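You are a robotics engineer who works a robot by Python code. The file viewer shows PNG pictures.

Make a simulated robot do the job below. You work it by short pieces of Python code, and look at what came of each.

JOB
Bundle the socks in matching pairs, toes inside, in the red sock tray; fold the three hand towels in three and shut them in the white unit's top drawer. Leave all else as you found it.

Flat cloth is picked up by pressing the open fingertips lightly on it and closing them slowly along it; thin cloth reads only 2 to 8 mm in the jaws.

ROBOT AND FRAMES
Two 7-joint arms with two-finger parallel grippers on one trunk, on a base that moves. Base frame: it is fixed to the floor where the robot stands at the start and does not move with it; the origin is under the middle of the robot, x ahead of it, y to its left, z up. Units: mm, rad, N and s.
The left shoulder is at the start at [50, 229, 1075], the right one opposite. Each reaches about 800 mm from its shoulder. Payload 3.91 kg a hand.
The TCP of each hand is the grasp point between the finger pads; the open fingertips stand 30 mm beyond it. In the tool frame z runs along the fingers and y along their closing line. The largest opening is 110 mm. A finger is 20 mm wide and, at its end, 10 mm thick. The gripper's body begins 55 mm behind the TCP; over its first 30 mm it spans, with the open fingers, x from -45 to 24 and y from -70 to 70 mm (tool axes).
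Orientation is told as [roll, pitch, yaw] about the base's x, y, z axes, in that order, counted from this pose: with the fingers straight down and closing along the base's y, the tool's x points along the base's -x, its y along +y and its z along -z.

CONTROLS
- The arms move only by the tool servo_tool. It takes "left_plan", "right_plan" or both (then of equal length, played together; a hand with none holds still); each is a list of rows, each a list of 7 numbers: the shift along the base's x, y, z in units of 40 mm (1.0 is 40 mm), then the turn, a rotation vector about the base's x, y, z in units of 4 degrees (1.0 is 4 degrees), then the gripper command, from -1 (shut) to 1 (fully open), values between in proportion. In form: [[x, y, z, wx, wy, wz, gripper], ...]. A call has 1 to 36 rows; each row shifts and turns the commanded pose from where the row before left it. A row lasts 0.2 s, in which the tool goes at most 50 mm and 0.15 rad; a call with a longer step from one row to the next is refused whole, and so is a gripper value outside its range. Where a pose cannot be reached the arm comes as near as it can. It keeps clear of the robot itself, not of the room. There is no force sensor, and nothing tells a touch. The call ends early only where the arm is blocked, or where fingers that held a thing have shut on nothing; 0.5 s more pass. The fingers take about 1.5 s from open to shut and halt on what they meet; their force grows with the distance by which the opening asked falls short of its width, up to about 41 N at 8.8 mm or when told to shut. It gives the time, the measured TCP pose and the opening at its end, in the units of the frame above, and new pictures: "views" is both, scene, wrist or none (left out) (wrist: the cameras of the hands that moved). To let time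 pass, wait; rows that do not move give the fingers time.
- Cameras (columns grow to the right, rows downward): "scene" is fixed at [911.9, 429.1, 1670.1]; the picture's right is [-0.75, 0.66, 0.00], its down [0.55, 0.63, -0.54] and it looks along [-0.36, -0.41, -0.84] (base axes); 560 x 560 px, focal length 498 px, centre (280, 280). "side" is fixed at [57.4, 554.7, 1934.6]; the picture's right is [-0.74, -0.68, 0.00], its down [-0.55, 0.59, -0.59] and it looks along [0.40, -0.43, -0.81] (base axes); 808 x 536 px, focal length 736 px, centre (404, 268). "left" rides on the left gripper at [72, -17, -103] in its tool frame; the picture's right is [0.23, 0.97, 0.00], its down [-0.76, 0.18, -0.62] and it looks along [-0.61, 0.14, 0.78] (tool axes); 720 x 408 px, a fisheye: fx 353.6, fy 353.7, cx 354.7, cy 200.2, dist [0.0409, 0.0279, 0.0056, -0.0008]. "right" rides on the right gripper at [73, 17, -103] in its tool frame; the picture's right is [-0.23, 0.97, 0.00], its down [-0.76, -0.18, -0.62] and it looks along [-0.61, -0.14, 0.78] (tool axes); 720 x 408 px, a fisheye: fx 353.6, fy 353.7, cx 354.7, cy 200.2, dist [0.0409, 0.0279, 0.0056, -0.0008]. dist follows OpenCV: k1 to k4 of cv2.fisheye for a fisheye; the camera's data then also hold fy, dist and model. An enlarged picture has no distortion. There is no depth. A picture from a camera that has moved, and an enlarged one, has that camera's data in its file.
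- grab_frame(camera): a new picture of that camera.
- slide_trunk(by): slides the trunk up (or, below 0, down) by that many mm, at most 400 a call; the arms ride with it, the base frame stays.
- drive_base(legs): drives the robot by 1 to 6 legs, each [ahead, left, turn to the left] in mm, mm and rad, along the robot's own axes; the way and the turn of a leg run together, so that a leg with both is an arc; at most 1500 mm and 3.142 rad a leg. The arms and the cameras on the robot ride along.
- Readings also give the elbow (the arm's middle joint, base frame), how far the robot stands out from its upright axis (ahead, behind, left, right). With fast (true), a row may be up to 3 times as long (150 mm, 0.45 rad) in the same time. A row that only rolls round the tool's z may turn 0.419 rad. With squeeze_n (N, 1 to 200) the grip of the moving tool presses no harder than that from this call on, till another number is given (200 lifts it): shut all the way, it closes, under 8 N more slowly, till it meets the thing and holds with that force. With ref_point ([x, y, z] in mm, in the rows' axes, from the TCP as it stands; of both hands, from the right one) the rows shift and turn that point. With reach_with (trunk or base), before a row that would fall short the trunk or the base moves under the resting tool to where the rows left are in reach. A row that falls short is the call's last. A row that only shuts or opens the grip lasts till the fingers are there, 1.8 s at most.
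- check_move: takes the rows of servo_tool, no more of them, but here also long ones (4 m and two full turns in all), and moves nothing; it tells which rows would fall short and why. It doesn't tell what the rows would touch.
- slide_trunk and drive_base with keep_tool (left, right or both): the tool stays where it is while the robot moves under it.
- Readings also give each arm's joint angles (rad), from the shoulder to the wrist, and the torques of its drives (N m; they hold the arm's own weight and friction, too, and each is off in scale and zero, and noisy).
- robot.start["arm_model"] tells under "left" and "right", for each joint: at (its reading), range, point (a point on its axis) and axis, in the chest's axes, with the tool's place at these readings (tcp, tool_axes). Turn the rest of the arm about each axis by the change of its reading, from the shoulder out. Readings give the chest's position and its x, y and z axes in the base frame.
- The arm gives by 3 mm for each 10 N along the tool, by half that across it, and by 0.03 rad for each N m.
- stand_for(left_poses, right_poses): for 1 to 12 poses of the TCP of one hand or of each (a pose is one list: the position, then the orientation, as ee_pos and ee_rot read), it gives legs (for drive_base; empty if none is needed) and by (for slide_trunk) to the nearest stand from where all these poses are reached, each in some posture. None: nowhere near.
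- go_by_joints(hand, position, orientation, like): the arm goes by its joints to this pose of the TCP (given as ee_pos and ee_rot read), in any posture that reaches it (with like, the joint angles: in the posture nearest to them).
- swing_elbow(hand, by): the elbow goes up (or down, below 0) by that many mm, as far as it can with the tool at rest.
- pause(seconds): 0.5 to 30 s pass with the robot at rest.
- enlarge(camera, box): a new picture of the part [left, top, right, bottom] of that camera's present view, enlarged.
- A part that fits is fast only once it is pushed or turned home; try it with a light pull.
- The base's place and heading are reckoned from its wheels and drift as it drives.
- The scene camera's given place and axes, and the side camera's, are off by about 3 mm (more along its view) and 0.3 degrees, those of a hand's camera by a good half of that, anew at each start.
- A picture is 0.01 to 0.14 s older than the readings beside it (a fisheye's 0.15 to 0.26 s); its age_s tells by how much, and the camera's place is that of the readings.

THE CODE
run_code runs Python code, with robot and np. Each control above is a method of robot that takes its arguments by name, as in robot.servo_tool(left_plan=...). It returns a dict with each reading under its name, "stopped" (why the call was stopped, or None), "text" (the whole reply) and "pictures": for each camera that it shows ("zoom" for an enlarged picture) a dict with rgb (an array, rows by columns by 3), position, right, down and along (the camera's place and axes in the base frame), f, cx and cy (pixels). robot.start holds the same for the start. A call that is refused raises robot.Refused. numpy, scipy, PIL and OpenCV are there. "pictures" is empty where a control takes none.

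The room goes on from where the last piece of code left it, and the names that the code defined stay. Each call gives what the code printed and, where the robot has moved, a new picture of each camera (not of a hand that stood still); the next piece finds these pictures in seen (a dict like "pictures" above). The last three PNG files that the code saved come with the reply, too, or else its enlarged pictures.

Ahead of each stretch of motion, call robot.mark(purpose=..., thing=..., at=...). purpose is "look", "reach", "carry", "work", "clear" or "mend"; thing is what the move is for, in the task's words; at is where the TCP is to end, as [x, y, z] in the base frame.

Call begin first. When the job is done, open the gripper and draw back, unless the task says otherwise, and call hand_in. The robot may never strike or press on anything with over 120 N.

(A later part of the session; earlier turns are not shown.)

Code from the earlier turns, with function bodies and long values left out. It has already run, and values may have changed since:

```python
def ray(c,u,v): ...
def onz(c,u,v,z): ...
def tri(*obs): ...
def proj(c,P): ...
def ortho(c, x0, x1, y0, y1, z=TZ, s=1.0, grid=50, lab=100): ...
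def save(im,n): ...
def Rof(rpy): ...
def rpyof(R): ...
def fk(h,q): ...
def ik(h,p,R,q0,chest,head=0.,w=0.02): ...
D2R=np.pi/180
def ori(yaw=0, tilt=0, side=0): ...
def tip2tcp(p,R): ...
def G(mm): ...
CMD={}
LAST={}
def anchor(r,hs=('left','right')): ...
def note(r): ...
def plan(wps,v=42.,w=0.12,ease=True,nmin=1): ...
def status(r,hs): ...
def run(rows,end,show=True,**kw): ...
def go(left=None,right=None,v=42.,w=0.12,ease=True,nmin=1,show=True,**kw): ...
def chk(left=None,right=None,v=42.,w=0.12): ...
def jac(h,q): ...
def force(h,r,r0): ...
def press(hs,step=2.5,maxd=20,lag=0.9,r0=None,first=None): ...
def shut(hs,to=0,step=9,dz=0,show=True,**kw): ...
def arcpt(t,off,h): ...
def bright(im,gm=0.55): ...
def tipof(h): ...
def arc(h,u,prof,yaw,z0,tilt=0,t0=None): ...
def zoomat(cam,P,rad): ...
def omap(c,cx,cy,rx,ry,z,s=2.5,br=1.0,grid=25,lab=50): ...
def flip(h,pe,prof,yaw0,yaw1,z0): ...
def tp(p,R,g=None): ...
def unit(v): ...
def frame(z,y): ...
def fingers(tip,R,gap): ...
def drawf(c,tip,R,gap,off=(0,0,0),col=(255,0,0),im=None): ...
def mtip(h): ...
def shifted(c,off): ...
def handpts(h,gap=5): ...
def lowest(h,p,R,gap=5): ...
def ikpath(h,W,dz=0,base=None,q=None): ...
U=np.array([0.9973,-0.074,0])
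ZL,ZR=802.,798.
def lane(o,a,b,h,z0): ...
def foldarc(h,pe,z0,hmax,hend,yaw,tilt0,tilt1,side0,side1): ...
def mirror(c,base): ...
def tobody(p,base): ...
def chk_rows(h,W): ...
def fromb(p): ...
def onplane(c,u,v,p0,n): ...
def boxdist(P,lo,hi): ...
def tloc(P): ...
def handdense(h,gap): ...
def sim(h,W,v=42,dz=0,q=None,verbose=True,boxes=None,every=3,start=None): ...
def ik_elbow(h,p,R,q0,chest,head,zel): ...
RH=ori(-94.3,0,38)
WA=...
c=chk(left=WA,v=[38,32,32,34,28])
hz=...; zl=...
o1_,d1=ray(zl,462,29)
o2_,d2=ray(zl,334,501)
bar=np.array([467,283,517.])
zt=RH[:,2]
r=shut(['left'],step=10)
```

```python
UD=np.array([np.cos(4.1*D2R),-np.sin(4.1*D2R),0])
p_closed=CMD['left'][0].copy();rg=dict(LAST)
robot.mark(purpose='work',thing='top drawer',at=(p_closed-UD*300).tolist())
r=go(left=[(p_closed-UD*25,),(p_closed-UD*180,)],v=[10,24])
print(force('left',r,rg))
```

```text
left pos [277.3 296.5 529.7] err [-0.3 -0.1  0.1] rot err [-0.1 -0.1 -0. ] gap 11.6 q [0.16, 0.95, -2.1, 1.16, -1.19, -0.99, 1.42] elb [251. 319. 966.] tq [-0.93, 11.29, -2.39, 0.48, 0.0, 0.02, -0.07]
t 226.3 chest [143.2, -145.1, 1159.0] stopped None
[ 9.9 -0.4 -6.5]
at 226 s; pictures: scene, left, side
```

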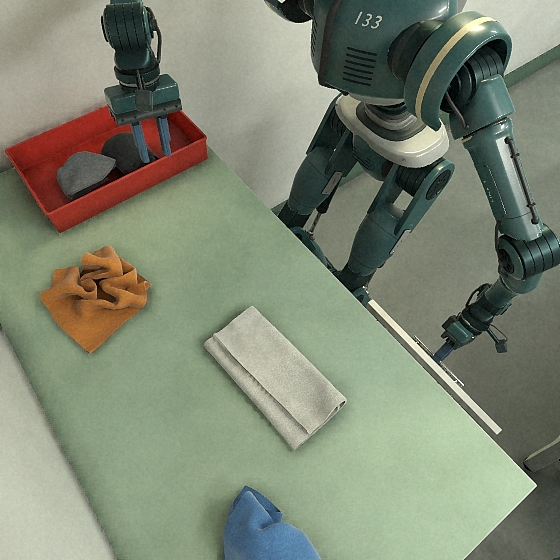

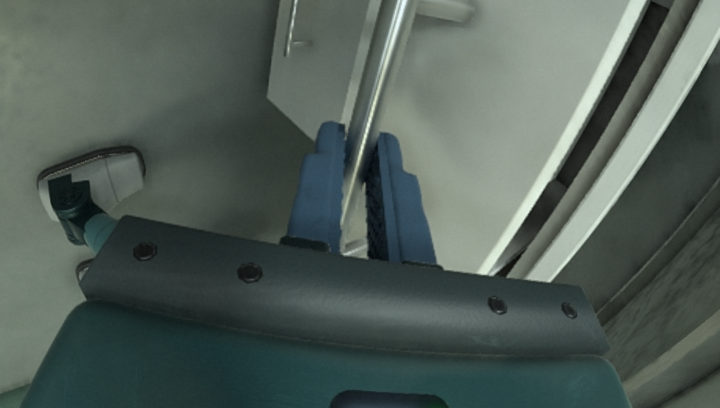

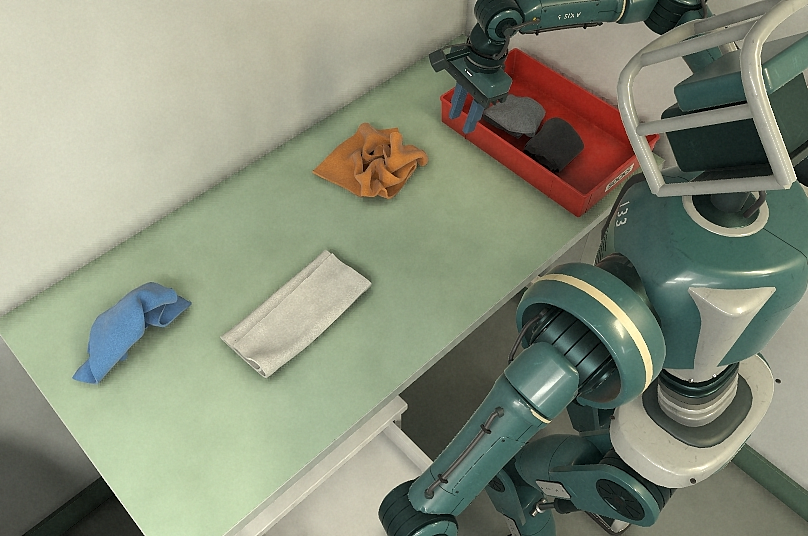

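```python
for dd,vv in ((250,24),(280,15),(310,15)):
    r=go(left=[(p_closed-UD*dd,)],v=vv,ease=False,show=False)
    lag=(np.array(r['left_ee_pos'])-CMD['left'][0])@UD;print(dd,round(lag,1),r['left_finger_gap'],r['left_joint torques'])
    if lag>2.5: break
status(r,['left'])
```

```text
250 -0.7 11.6 [-0.62, 12.94, -1.52, -0.56, 0.09, -1.02, 0.03]
280 0.7 11.6 [-4.23, 12.95, -2.7, -0.53, 0.51, -0.71, -0.09]
310 2.0 11.6 [-5.64, 12.72, -2.98, 0.11, 0.51, -0.4, -0.08]
left pos [149.9 305.3 529.5] err [ 1.9 -0.6 -0.1] rot err [-0.3 -0.1 -0.1] gap 11.6 q [-0.13, 0.81, -2.12, 0.92, -1.2, -1.23, 1.54] elb [186. 294. 937.] tq [-5.64, 12.72, -2.98, 0.11, 0.51, -0.4, -0.08]
t 229.5 chest [143.2, -145.0, 1159.8] stopped None
at 230 s; pictures: scene, left, side
```

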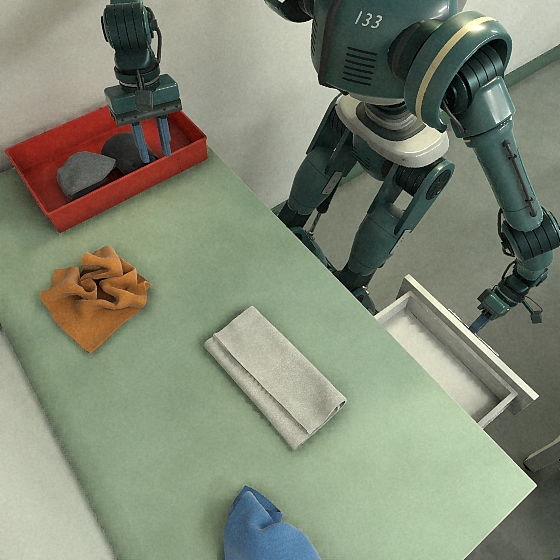

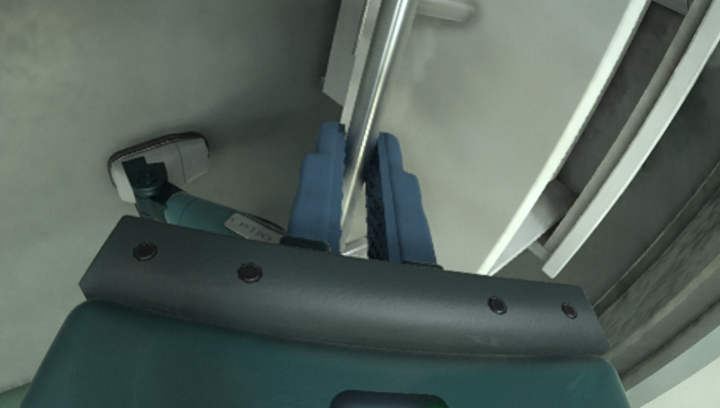

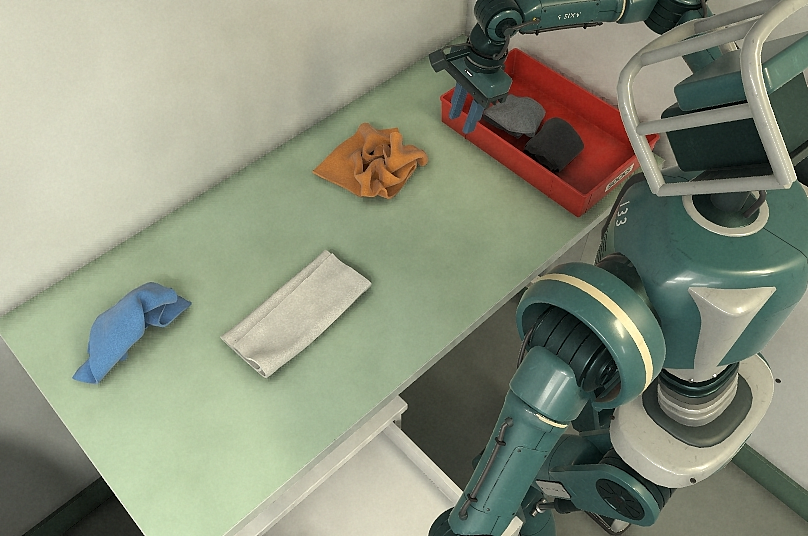

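```python
open_bar=np.array(LAST['left_ee_pos'])+16*RH[:,2];print('open bar',open_bar)
t=tipof('left')
WL=[tp(t+UD*1.5,RH,G(28)),tp(t-45*zt,RH,G(32)),tp([175,300,640],ori(-94,0,26)),tp([330,272,700],ori(-94,0,16),G(40))]
q=sim('left',WL,verbose=False)
c=chk(left=WL,v=[2,18,32,36])
robot.mark(purpose='clear',thing='top drawer',at=WL[-1][0].tolist())
if 'every row' in c['text']:
    r=go(left=WL,v=[1.2,18,32,36])
    d1_=robot.enlarge(camera='scene', box=[360,260,550,450])['pictures']['zoom'];save(d1_['rgb'],'a')
    d2_=robot.enlarge(camera='side', box=[330,390,550,536])['pictures']['zoom'];save(d2_['rgb'],'b')
```

```text
open bar [159.7 304.6 516.9]
worst {'table': 93, 'unit': 192} err 0.1 elbow ymin 295
13 rows: every row is in reach
left pos [321.2 273.  729.4] err [-0.6  0.4  0.6] rot err [-0.   0.2  0.1] gap 38.6 q [0.21, 1.73, -1.6, 2.16, -0.23, -0.44, 0.21] elb [ 228.  388. 1188.] tq [1.75, 11.02, 0.87, 1.31, -0.21, 0.03, 0.05]
t 233.5 chest [143.2, -145.2, 1159.6] stopped None
at 234 s; pictures: scene, left, side, a.png, b.png
```

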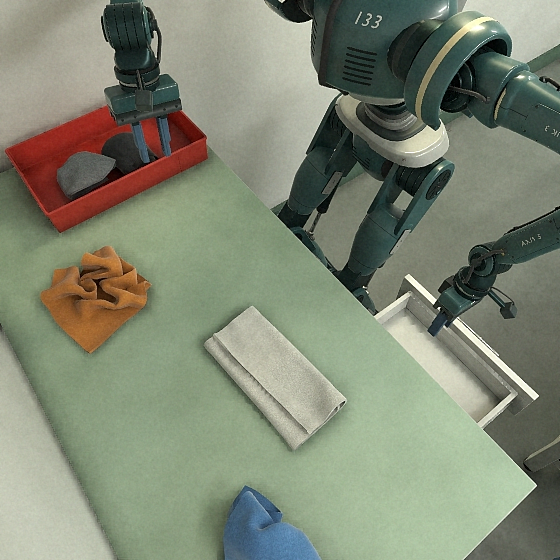

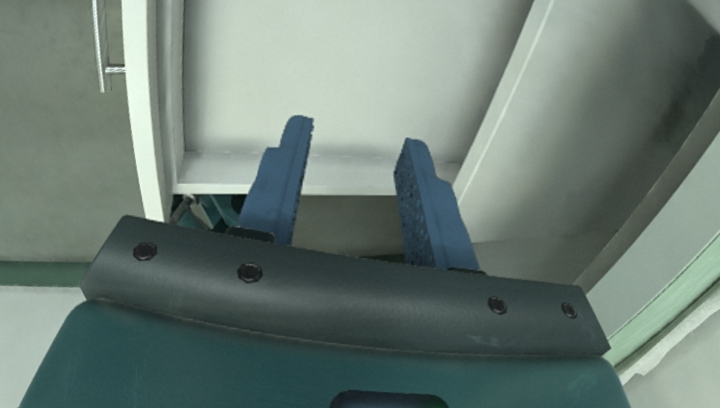

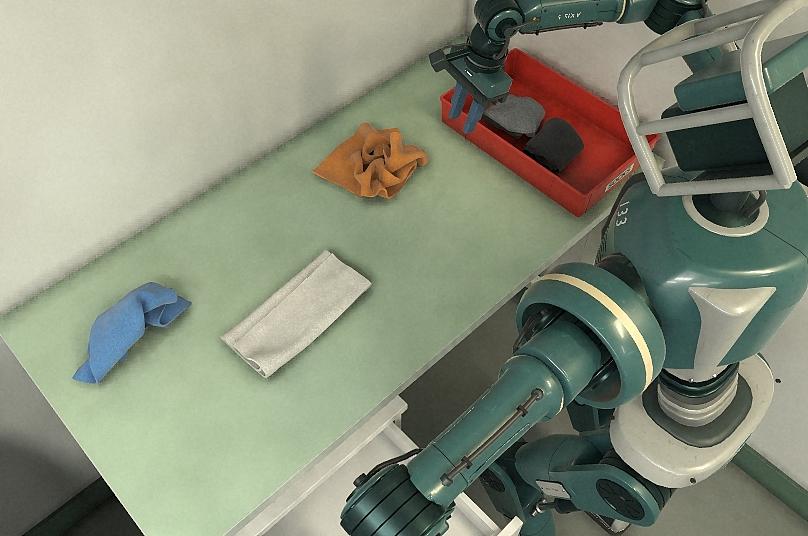

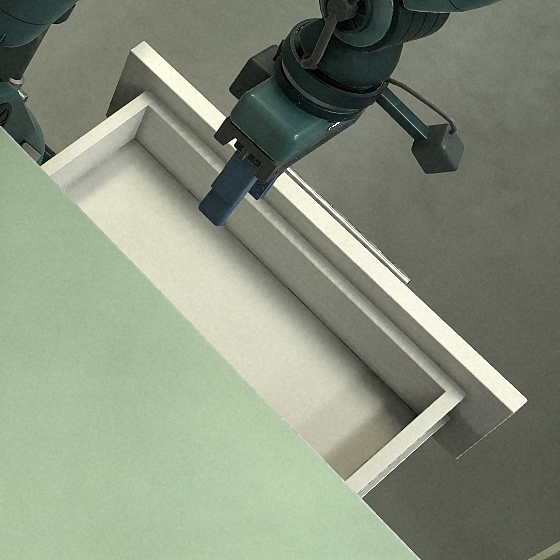

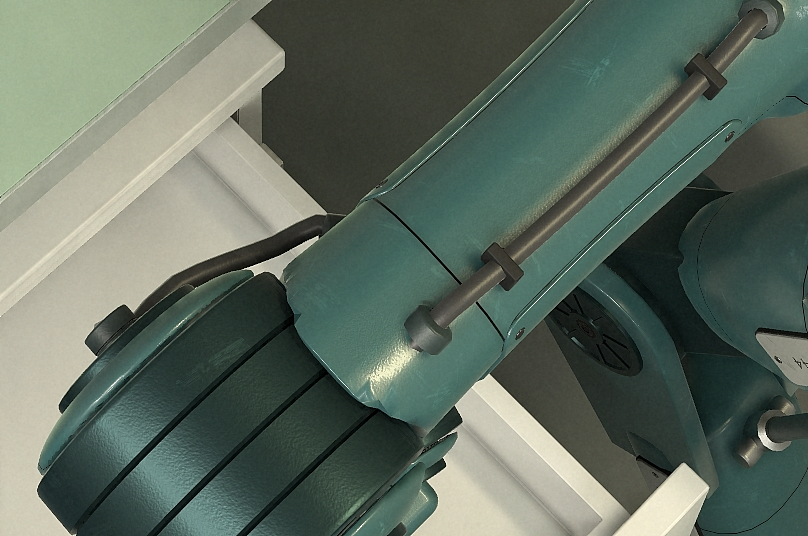

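```python
offL=np.array([-3,8,0.])  # scene minus left-arm frame
sc=shifted(d1_,offL);lc=seen['left']
fl,e=tri((sc,135,139),(lc,185,152));print('floor corner',fl,e)
wt,e=tri((sc,148,105),(lc,177,183));print('wall top',wt,e)
pt,e=tri((sc,131,50),(lc,165,224));print('panel top',pt,e)
print('left wall top',onz(sc,445,392,wt[2]),'left floor',onz(sc,419,414,fl[2]),'panel L',onz(sc,514,411,pt[2]))
print('side',tri((shifted(d2_,np.array([-5,4,0.])),603,520),(sc,148,105)),tri((shifted(d2_,np.array([-5,4,0.])),684,463),(sc,131,50)))
print('unit top edge',onplane(lc,500,100,np.array([505,283,0]),U),onplane(lc,480,110,np.array([505,283,0]),U))
```

```text
floor corner [222.  144.7 503.3] [0.9, 0.9]
wall top [218.7 142.5 554.4] [0.6, 0.6]
panel top [198.2  99.7 567.1] [4.3, 4.3]
left wall top [244.  470.3 554.4] left floor [245.  469.5 503.3] panel L [224.3 513.9 567.1]
side (array([216.9, 139.8, 553.3]), [1.9, 1.9]) (array([201.6,  99. , 580.4]), [2.1, 2.1])
unit top edge [502.6 251.2 588. ] [501.1 230.3 568.4]
at 234 s; pictures: none, as the robot has not moved
```

```python
RT=ori(-89,0,8)
gT=np.array([633+15,151,ZL+3.5])
WL=[tp([368,255,770],ori(-94,0,12)),tp([410,225,850],ori(-93,0,7)),tp([540,175,880],ori(-90,0,7),G(38)),tp(gT+[-3,0,34],RT,G(38))]
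q=sim('left',WL,verbose=False)
c=chk(left=WL,v=32)
robot.mark(purpose='reach',thing='white towel',at=tip2tcp(gT,RT).tolist())
if 'every row' in c['text']:
    r=go(left=WL,v=32)
    zl=robot.enlarge(camera='left', box=[200,0,520,260])['pictures']['zoom'];save(drawf(zl,gT+[0,0,3],RT,38),'a')
```

```text
worst {'table': 32, 'unit': 195} err 0.1 elbow ymin 241
15 rows: every row is in reach
left pos [640.5 151.9 869.3] err [-0.3  1.   0.1] rot err [-0.1  0.3  0.1] gap 38.6 q [-1.01, 2.41, 0.36, 1.74, 1.85, -0.65, -0.81] elb [ 435.  264. 1270.] tq [13.12, 3.18, 3.48, -2.14, -0.17, 0.2, 0.05]
t 237.1 chest [143.1, -145.2, 1159.8] stopped None
at 237 s; pictures: scene, left, side, a.png
```

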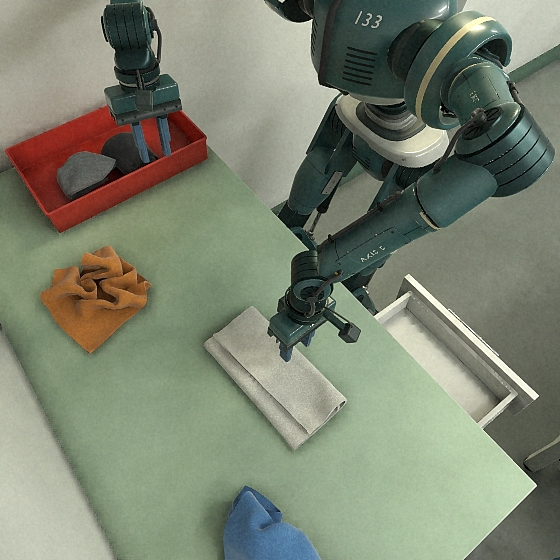

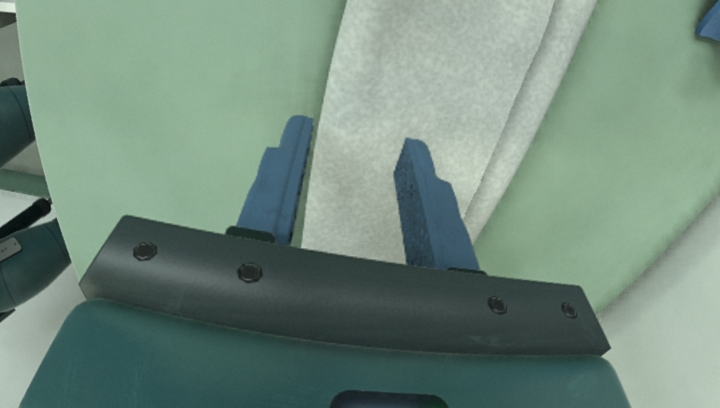

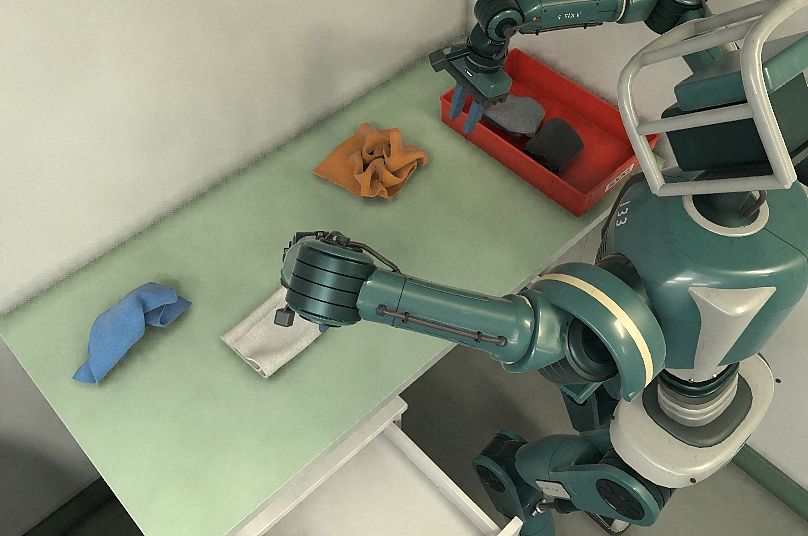

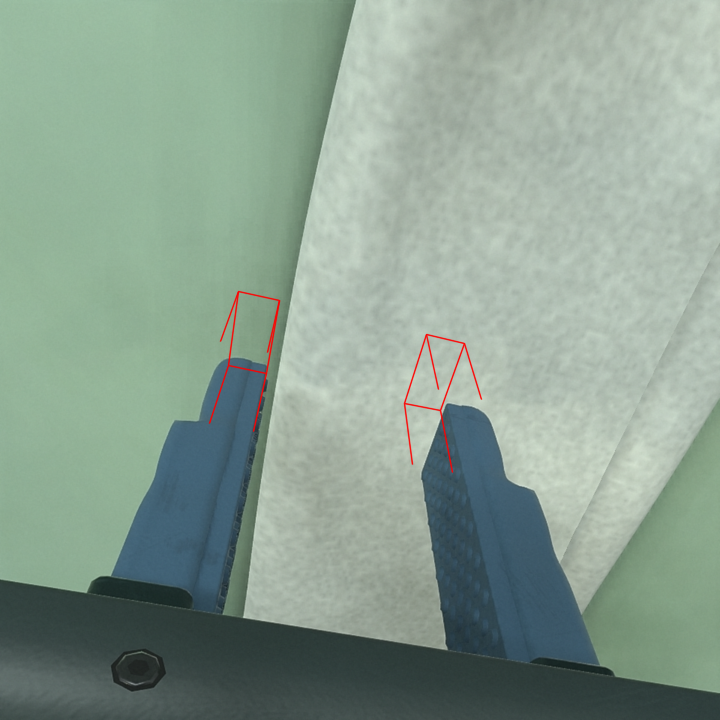

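```python
r=go(left=[tp(gT+[-1,0,-1],RT)],v=12)
e=r['left_ee_pos'][2]-CMD['left'][0][2]
dzz=float(np.clip(e-3.0,-4,2));print('adjust',dzz)
a=CMD['left'][0]
r=go(left=[(a+[2,0,dzz],None,G(33)),(a+[12,0,dzz],None,G(0)),(None,None,G(0))],v=2.3,ease=False)
```

```text
left pos [642.2 151.6 836.3] err [-0.6  0.7  2.1] rot err [-0.1  0.1  0.1] gap 38.4 q [-1.11, 2.44, 0.36, 1.69, 1.82, -0.59, -0.78] elb [ 449.  257. 1251.] tq [10.96, 3.72, 2.62, -1.71, -0.09, 0.27, 0.02]
t 238.3 chest [142.7, -145.4, 1159.9] stopped None
adjust -0.9080420622472047
left pos [653.8 150.6 838.1] err [-1.  -0.3  4.8] rot err [ 0.  -0.1  0. ] gap 8.8 q [-1.13, 2.44, 0.39, 1.65, 1.85, -0.61, -0.81] elb [ 452.  255. 1246.] tq [9.38, 2.96, 2.21, -1.99, -0.15, 0.36, 0.01]
t 244.3 chest [142.2, -145.8, 1159.9] stopped None
at 244 s; pictures: scene, left, side
```

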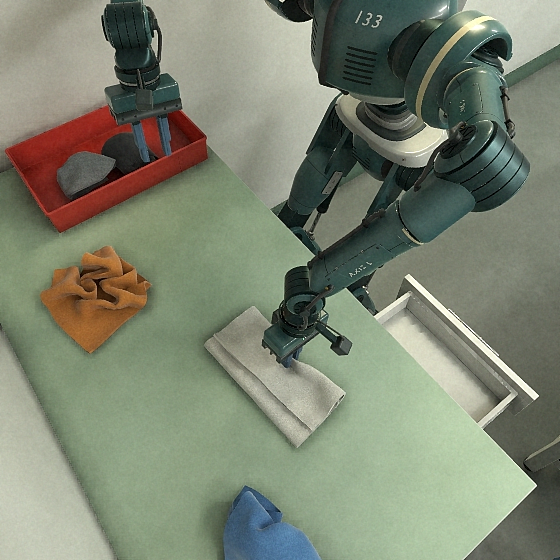

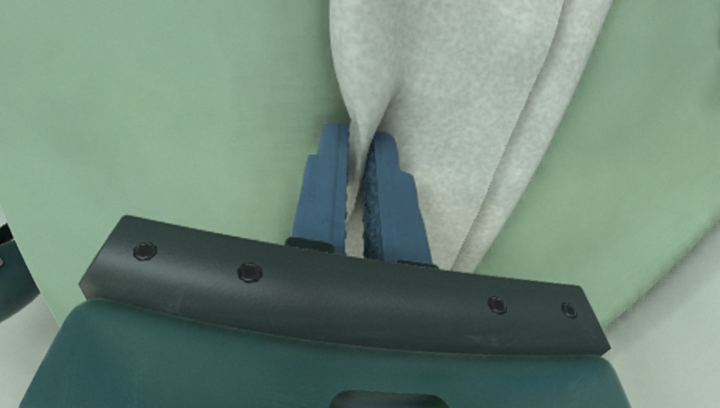

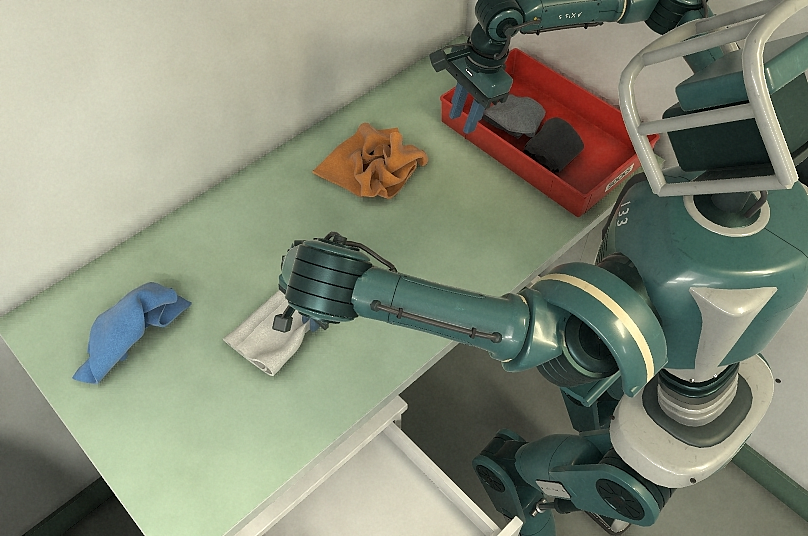

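```python
print(CMD)
print({k:(v if not isinstance(v,(dict,str)) else '...') for k,v in LAST.items()} if isinstance(LAST,dict) else LAST)
a=robot.grab_frame(camera='side'); b=robot.grab_frame(camera='scene'); c=robot.grab_frame(camera='left')
from PIL import Image
Image.fromarray(a['pictures']['side']['rgb']).save('side.png')
Image.fromarray(b['pictures']['scene']['rgb']).save('scene.png')
Image.fromarray(c['pictures']['left']['rgb']).save('left.png')
print(a['text'])
```

```text
{'left': [array([654.8, 150.9, 833.3]), array([[-0. ,  1. ,  0.1],
       [ 1. ,  0. ,  0. ],
       [ 0. ,  0.1, -1. ]]), -1.0], 'right': [array([ 636.9, -237. , 1062.4]), array([[ 0.2,  1. ,  0.1],
       [ 1. , -0.2,  0.1],
       [ 0.2,  0.1, -1. ]]), -0.4545454545454546]}
{'stopped': None, 'clock': 244.3, 'left_ee_pos': [653.8, 150.6, 838.1], 'left_ee_rot': [0.141, 0.0, -1.553], 'left_finger_gap': 8.8, 'left_joint angles': [-1.131, 2.443, 0.393, 1.648, 1.847, -0.607, -0.813], 'left_joint torques': [9.38, 2.96, 2.21, -1.99, -0.15, 0.36, 0.01], 'left_elbow': [451.8, 255.0, 1245.9], 'right_ee_pos': [635.7, -237.1, 1063.6], 'right_ee_rot': [0.091, 0.173, -1.761], 'right_finger_gap': 29.6, 'right_joint angles': [1.805, 0.445, -1.607, 1.564, -1.389, 1.445, -0.326], 'right_joint torques': [14.65, 1.47, 6.76, -0.64, -0.04, -0.11, -0.07], 'right_elbow': [447.1, -514.0, 1226.0], 'trunk travel left (down, up)': [-379.0, 124.0], 'robot x, y, heading': [141.9, -143.4, -0.078], 'stands out': [550.0, 300.0, 490.0, 400.0], 'chest position': [142.2, -145.8, 1159.9], 'chest axes': [[0.9971, -0.0765, 0.0011], [0.0765, 0.9971, 0.0006], [-0.0012, -0.0005, 1.0]], 'arm_model': '...', 'stopped in leg 1': '...', "left joints allow a turn about the tool's z of": [2.094, -3.84], "right joints allow a turn about the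 tool's z of": [3.665, -2.618]}
taken
at 244 s; pictures: side.png, scene.png, left.png
```

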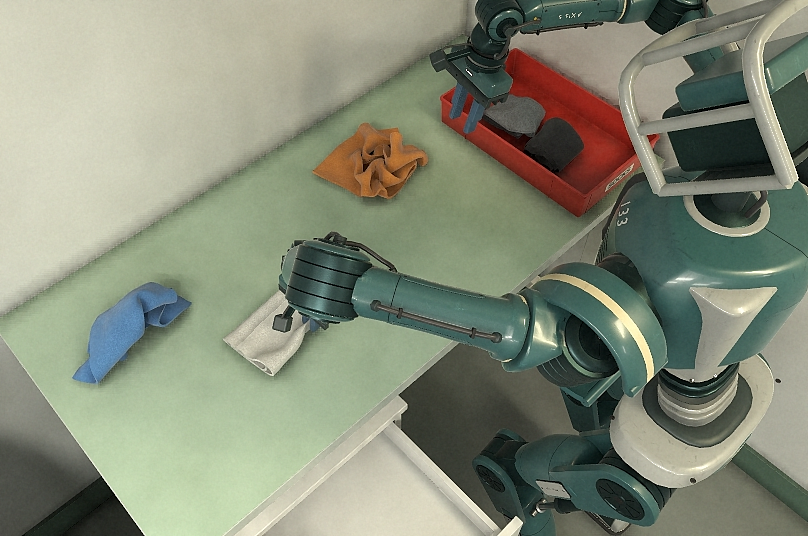

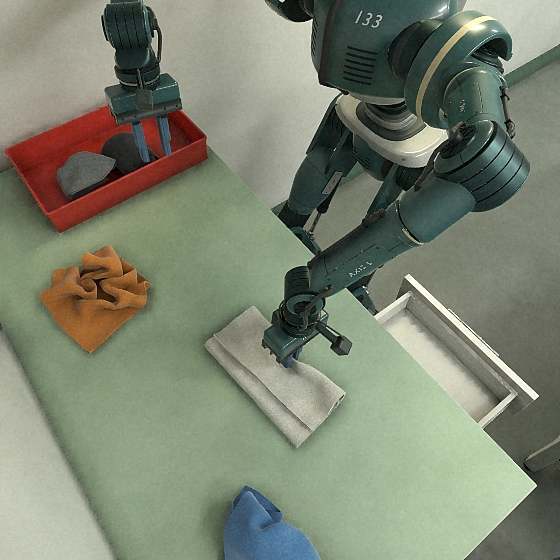

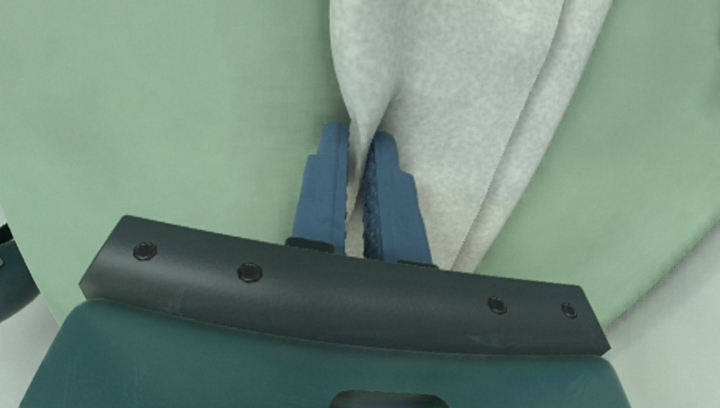

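```python
import time
z=zoomat('scene',(700,150,810),190)
save(z['rgb'],'z1')
```

```text
at 244 s; pictures: z1.png
```

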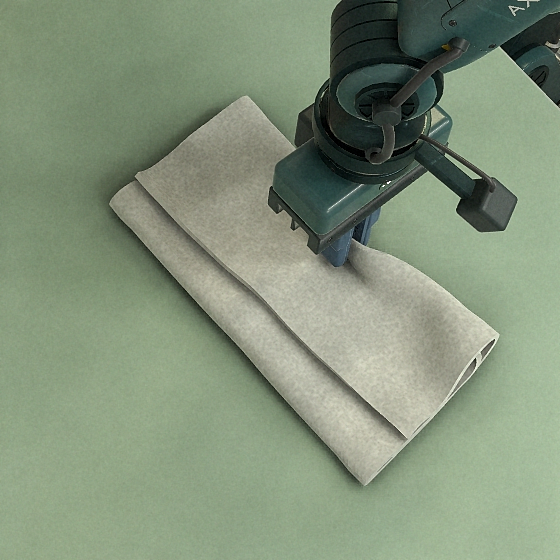

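```python
print(tipof('left'), mtip('left')[0])
W=[tp((668,151,870),ori(-90,0,8)),tp((655,155,950),ori(-92,0,8)),tp((590,168,995),ori(-94,0,8)),
   tp((470,205,985),ori(-94,0,8)),tp((395,240,930),ori(-94,0,8)),tp((368,270,800),ori(-94,0,12)),tp((372,285,720),ori(-94,0,18)),tp((420,295,668),ori(-94,0,28)),
   tp((470,298,650),ori(-94,0,36)),tp((468,298,610),ori(-94,0,34)),tp((440,300,565),ori(-94,0,30)),tp((388,303,522),ori(-94,0,22))]
q=sim('left',W,every=2)
```

```text
[659.  151.  803.6] [658.  150.7 808.4]
2 [667.8 151.  860. ] [-1.01, 2.41, 0.42, 1.66, 1.92, -0.74, -0.9] 0.0 [ 434.3  263.7 1269. ] {'table': 56, 'unit': 269}
4 [656.9 154.5 944.6] [-0.78, 2.33, 0.43, 1.74, 1.98, -0.93, -0.98] 0.0 [ 393.8  283.2 1304.2] {'table': 140, 'unit': 353}
6 [592.6 167.4 994.9] [-0.44, 2.18, 0.31, 1.98, 1.93, -1.07, -0.97] 0.0 [ 324.2  321.5 1316.3] {'table': 191, 'unit': 404}
8 [511.3 190.4 990.5] [0.05, 2.07, -0.12, 2.25, 1.84, -1.1, -0.95] 0.1 [ 244.3  350.6 1306. ] {'table': 186, 'unit': 399}
10 [435.1 219.2 970.3] [0.42, 2.26, -0.66, 2.46, 1.84, -0.9, -1.1] 0.0 [ 167.7  328.9 1338.9] {'table': 170, 'unit': 387}
12 [387.3 246.3 911.2] [0.42, 2.3, -1.04, 2.48, 1.66, -0.65, -1.2] 6.4 [ 158.6  326.  1340.7] {'table': 129, 'unit': 341}
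14 [369.2 264.4 828.4] [0.51, 2.09, -1.43, 2.43, 0.99, -0.53, -0.84] 0.1 [ 167.3  361.4 1281.3] {'table': 91, 'unit': 273}
16 [370.5 280.5 744.2] [0.71, 1.86, -1.83, 2.22, 0.45, -0.42, -0.48] 0.1 [ 184.1  384.1 1210.1] {'table': 68, 'unit': 204}
18 [409.7 293.8 674.6] [0.91, 1.61, -2.18, 1.94, -0.43, -0.37, 0.39] 0.2 [ 231.1  388.3 1147.8] {'table': 34, 'unit': 129}
20 [469.2 298.  629.8] [0.78, 1.37, -2.11, 1.67, -0.87, -0.47, 0.93] 0.1 [ 281.4  374.2 1096.5] {'table': 12, 'unit': 57}
22 [429.4 300.7 553.6] [0.63, 1.17, -2.12, 1.44, -0.92, -0.46, 1.1] 0.0 [ 302.7  351.6 1044.2] {'table': 75, 'unit': 74}
24 [388. 303. 522.] [0.56, 1.11, -2.14, 1.35, -0.91, -0.42, 1.13] 0.0 [ 303.4  342.2 1024.7] {'table': 107, 'unit': 98}
worst {'table': 6, 'unit': 45} err 6.4 elbow ymin 257
at 244 s; pictures: none, as the robot has not moved
```

```python
W=[tp((668,151,865),ori(-90,0,8)),tp((660,154,945),ori(-92,0,8)),tp((600,166,1000),ori(-94,0,8))]
robot.mark(purpose='carry',thing='white hand towel',at=[400,300,560])
r=go(left=W,v=26,views='both')
z=zoomat('scene',(600,166,930),190);save(z['rgb'],'z1')
z=zoomat('side',(600,166,930),170);save(z['rgb'],'z2')
```

```text
left pos [ 594.9  167.2 1030.5] err [-0.9  0.9  0.8] rot err [-0.1  0.3  0.1] gap 8.2 q [-0.45, 2.2, 0.32, 1.95, 1.97, -1.08, -0.99] elb [ 329.  317. 1321.] tq [8.74, 7.99, 5.13, -3.18, -0.01, 0.05, -0.1]
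t 246.7 chest [143.3, -145.4, 1159.9] stopped None
at 247 s; pictures: scene, left, side, z1.png, z2.png
```

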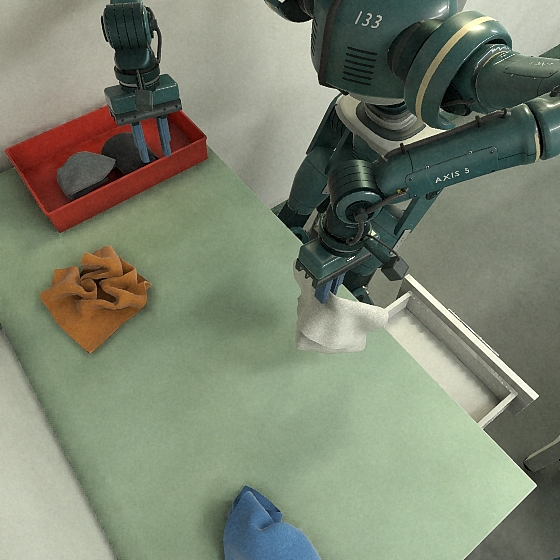

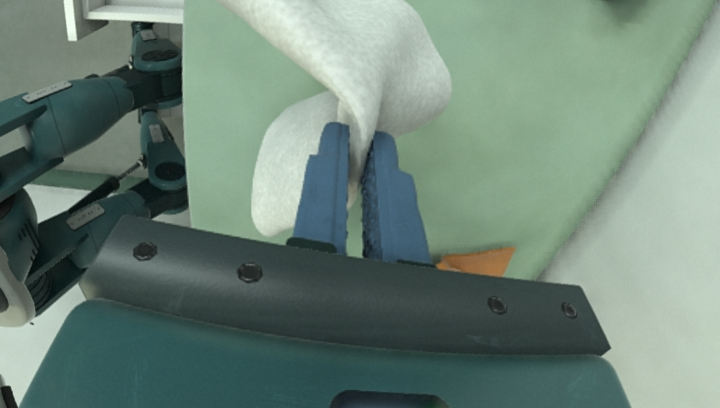

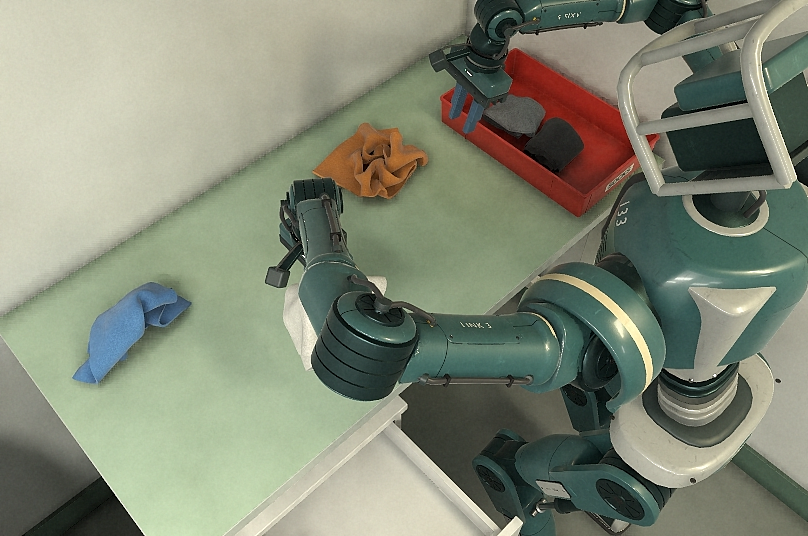

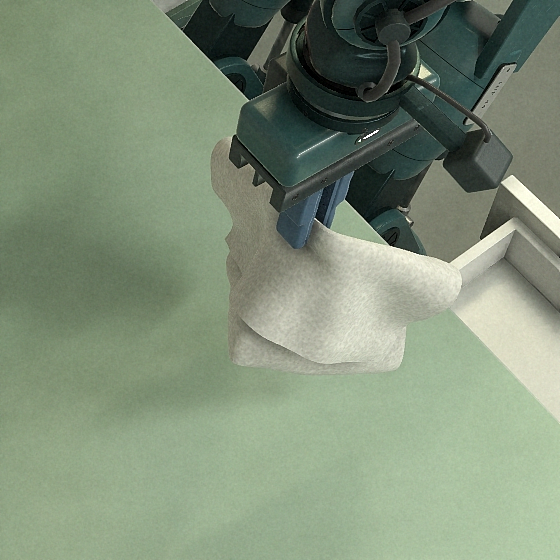

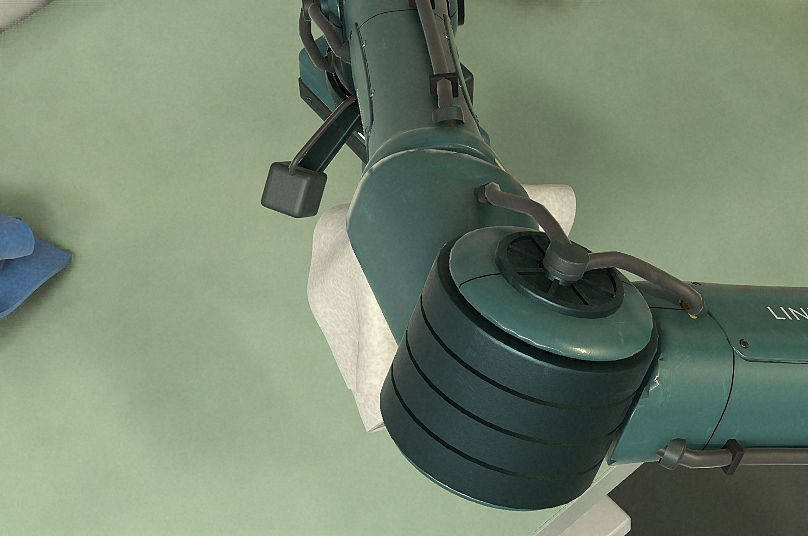

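```python
z1=zoomat('scene',(600,166,930),190);z2=zoomat('side',(600,166,930),170);cl=seen['left']
print(tri((z1,460,283),(z2,372,432)))
print(tri((z1,400,368),(z2,310,290)))
print(tri((z1,400,368),(z2,330,208)))
print(tri((z1,232,360),(z2,330,208)))
print(tri((z1,232,360),(cl,450,95)))
print(tri((z1,215,145),(z2,572,188)), tri((z1,215,145),(cl,262,232)),tri((z2,572,188),(cl,262,232)))
print(mtip('left')[0])
```

```text
(array([522.3, 258.2, 950.1]), [5.9, 5.9])
(array([603.5, 254.4, 979.5]), [20.1, 20.1])
(array([ 614.6,  243.1, 1019.3]), [40.1, 40.1])
(array([664.6, 179.4, 936.4]), [10.0, 10.0])
(array([665.6, 180.8, 938.7]), [9.4, 9.4])
(array([562.2,  55.5, 937.6]), [2.0, 2.0]) (array([558.4,  54.3, 938.9]), [5.2, 5.2]) (array([555.9,  60. , 950.6]), [0.2, 0.2])
[ 598.9  166.9 1000.8]
at 248 s; pictures: 293_zoom.png, 294_zoom.png
```

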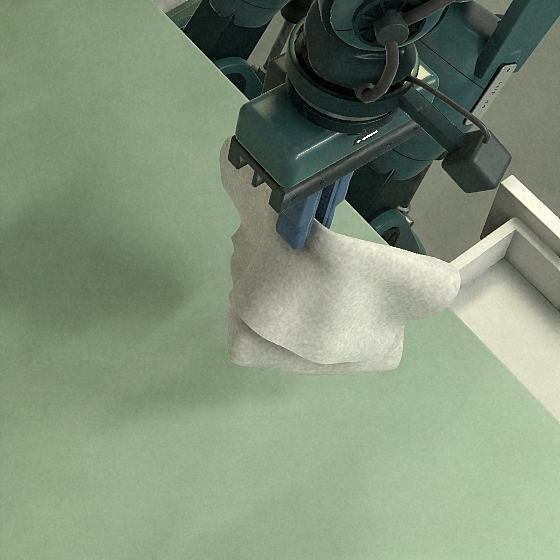

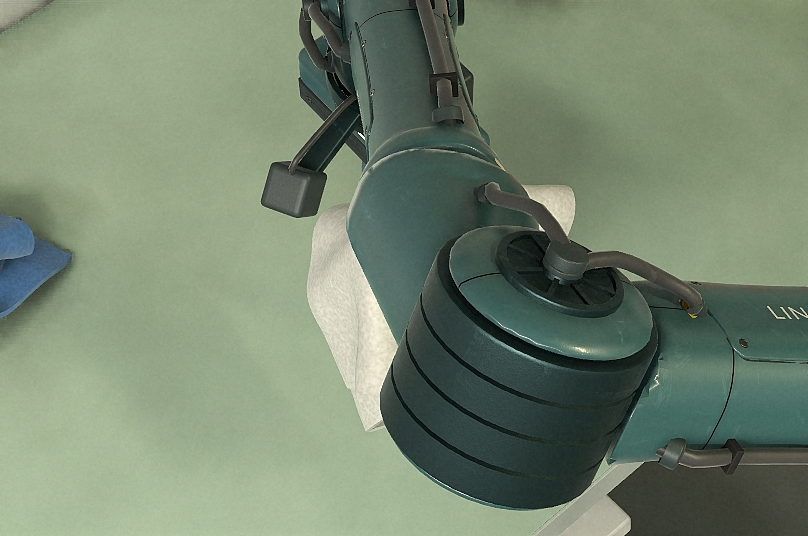

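```python
W=[tp((480,205,992),ori(-94,0,8)),tp((400,245,940),ori(-94,0,8)),tp((366,275,810),ori(-94,0,10)),tp((372,290,725),ori(-94,0,16)),tp((405,298,672),ori(-94,0,24))]
q=sim('left',W,every=2)
c=chk(left=W)
print(onz(z1,400,368,860),onz(z1,400,368,880),onz(z1,400,368,840))
```

```text
2 [543.9 182.  998.3] [-0.16, 2.07, 0.1, 2.15, 1.87, -1.13, -0.95] 0.0 [ 276.   345.8 1305.1] {'table': 194, 'unit': 407}
4 [469.3 209.5 989.7] [0.32, 2.18, -0.44, 2.37, 1.88, -1.02, -1.05] 0.0 [ 194.6  340.9 1326.1] {'table': 185, 'unit': 401}
6 [403.8 242.4 945.5] [0.48, 2.33, -0.91, 2.48, 1.78, -0.78, -1.22] 2.1 [ 146.7  320.7 1344.2] {'table': 153, 'unit': 369}
8 [374.8 262.6 875.1] [0.46, 2.23, -1.24, 2.48, 1.34, -0.57, -1.05] 0.1 [ 159.1  339.8 1320.4] {'table': 110, 'unit': 313}
10 [366.8 278.6 791.5] [0.55, 1.99, -1.56, 2.33, 0.86, -0.49, -0.78] 0.1 [ 176.8  373.4 1252.9] {'table': 91, 'unit': 243}
12 [375.9 292.1 711.9] [0.81, 1.77, -1.99, 2.1, 0.25, -0.36, -0.31] 0.1 [ 197.   388.3 1185.1] {'table': 53, 'unit': 177}
14 [405. 298. 672.] [0.93, 1.61, -2.18, 1.93, -0.31, -0.34, 0.28] 0.1 [ 230.8  388.8 1148.7] {'table': 34, 'unit': 130}
worst {'table': 34, 'unit': 130} err 3.3 elbow ymin 321
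14 rows: every row is in reach
[555.4 248.1 860. ] [564.2 252.6 880. ] [546.6 243.7 840. ]
at 248 s; pictures: scene, side
```

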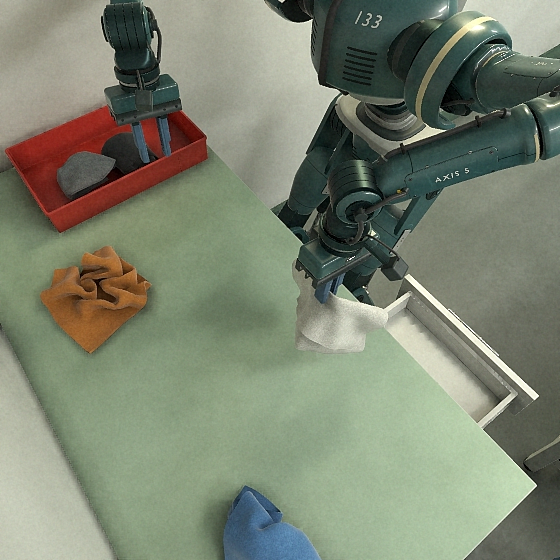

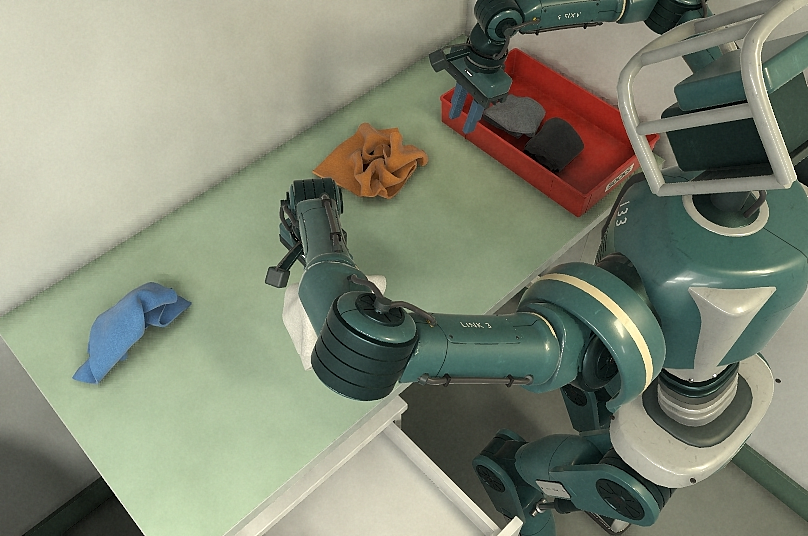

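```python
W=[tp((490,212,994),ori(-94,0,8)),tp((405,262,950),ori(-94,0,8)),tp((370,288,820),ori(-94,0,10)),tp((372,297,725),ori(-94,0,17)),tp((408,299,668),ori(-94,0,27))]
q=sim('left',W,every=3,verbose=False)
robot.mark(purpose='carry',thing='white hand towel',at=W[-1][0].tolist())
r=go(left=W,v=32,views='both')
z=zoomat('side',(400,300,560),200);save(z['rgb'],'z2')
```

```text
worst {'table': 37, 'unit': 126} err 0.2 elbow ymin 318
left pos [393.3 300.7 694.8] err [-1.1  0.7  0.1] rot err [-0.1  0.3 -0.2] gap 8.0 q [1.29, 1.61, -2.58, 1.91, -0.53, -0.36, 0.48] elb [ 230.  389. 1143.] tq [1.82, 4.08, 2.4, 0.83, -0.11, -0.27, -0.05]
t 253.0 chest [143.2, -145.2, 1159.3] stopped None
at 253 s; pictures: scene, left, side, z2.png
```

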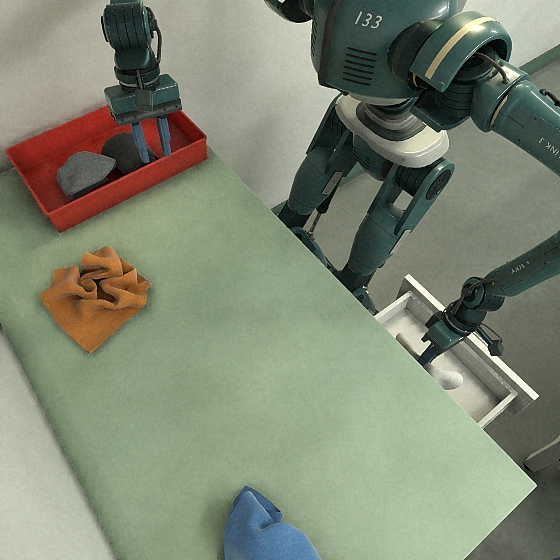

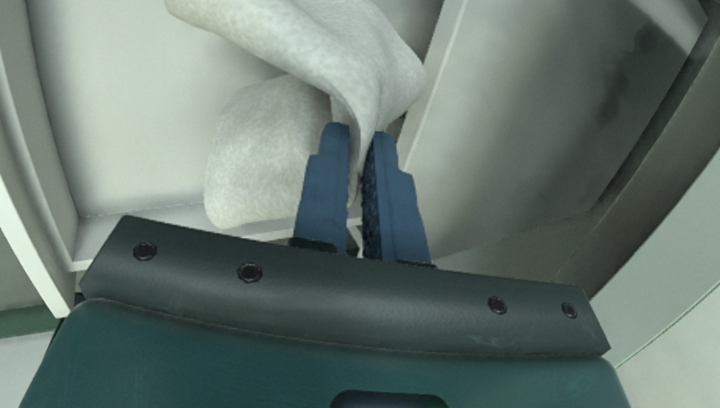

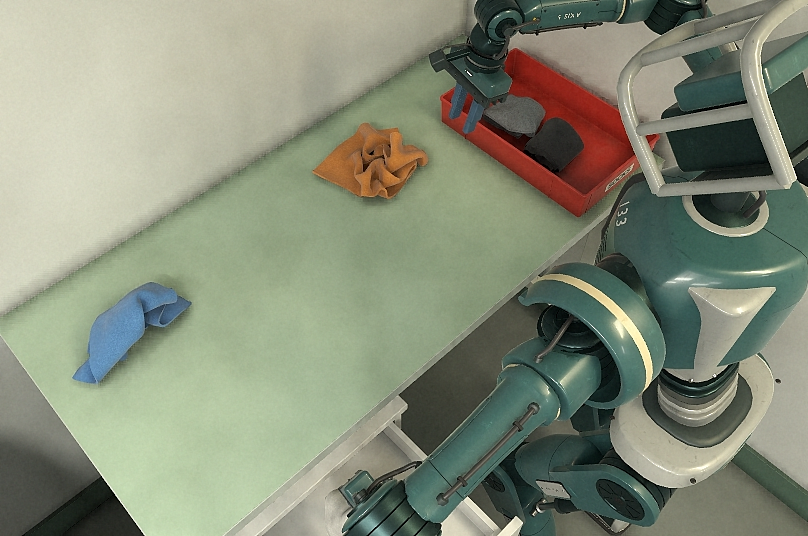

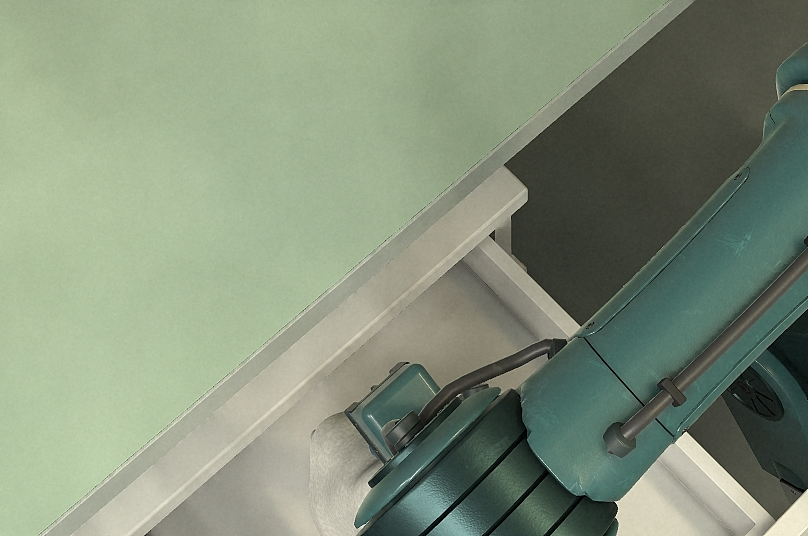

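```python
W=[tp((422,299,642),ori(-94,0,29)),tp((410,300,605),ori(-94,0,30)),tp((378,302,566),ori(-94,0,30)),tp((330,306,536),ori(-94,0,30))]
q=sim('left',W,every=3,verbose=False)
robot.mark(purpose='carry',thing='white hand towel',at=W[-1][0].tolist())
r=go(left=W,v=20,views='both')
z=zoomat('side',(400,300,520),200);save(z['rgb'],'z2')
z=zoomat('scene',(350,300,520),220);save(z['rgb'],'z1')
```

```text
worst {'table': 31, 'unit': 93} err 0.1 elbow ymin 336
left pos [314.2 307.2 562.2] err [-0.8  0.2  0.2] rot err [ 0.   0.3 -0.2] gap 8.0 q [0.36, 1.14, -2.11, 1.4, -1.12, -0.72, 1.27] elb [ 273.  350. 1021.] tq [1.39, 10.58, -0.69, 0.18, -0.12, -0.35, -0.03]
t 255.8 chest [143.2, -145.2, 1159.3] stopped None
at 256 s; pictures: scene, left, side, z2.png, z1.png
```

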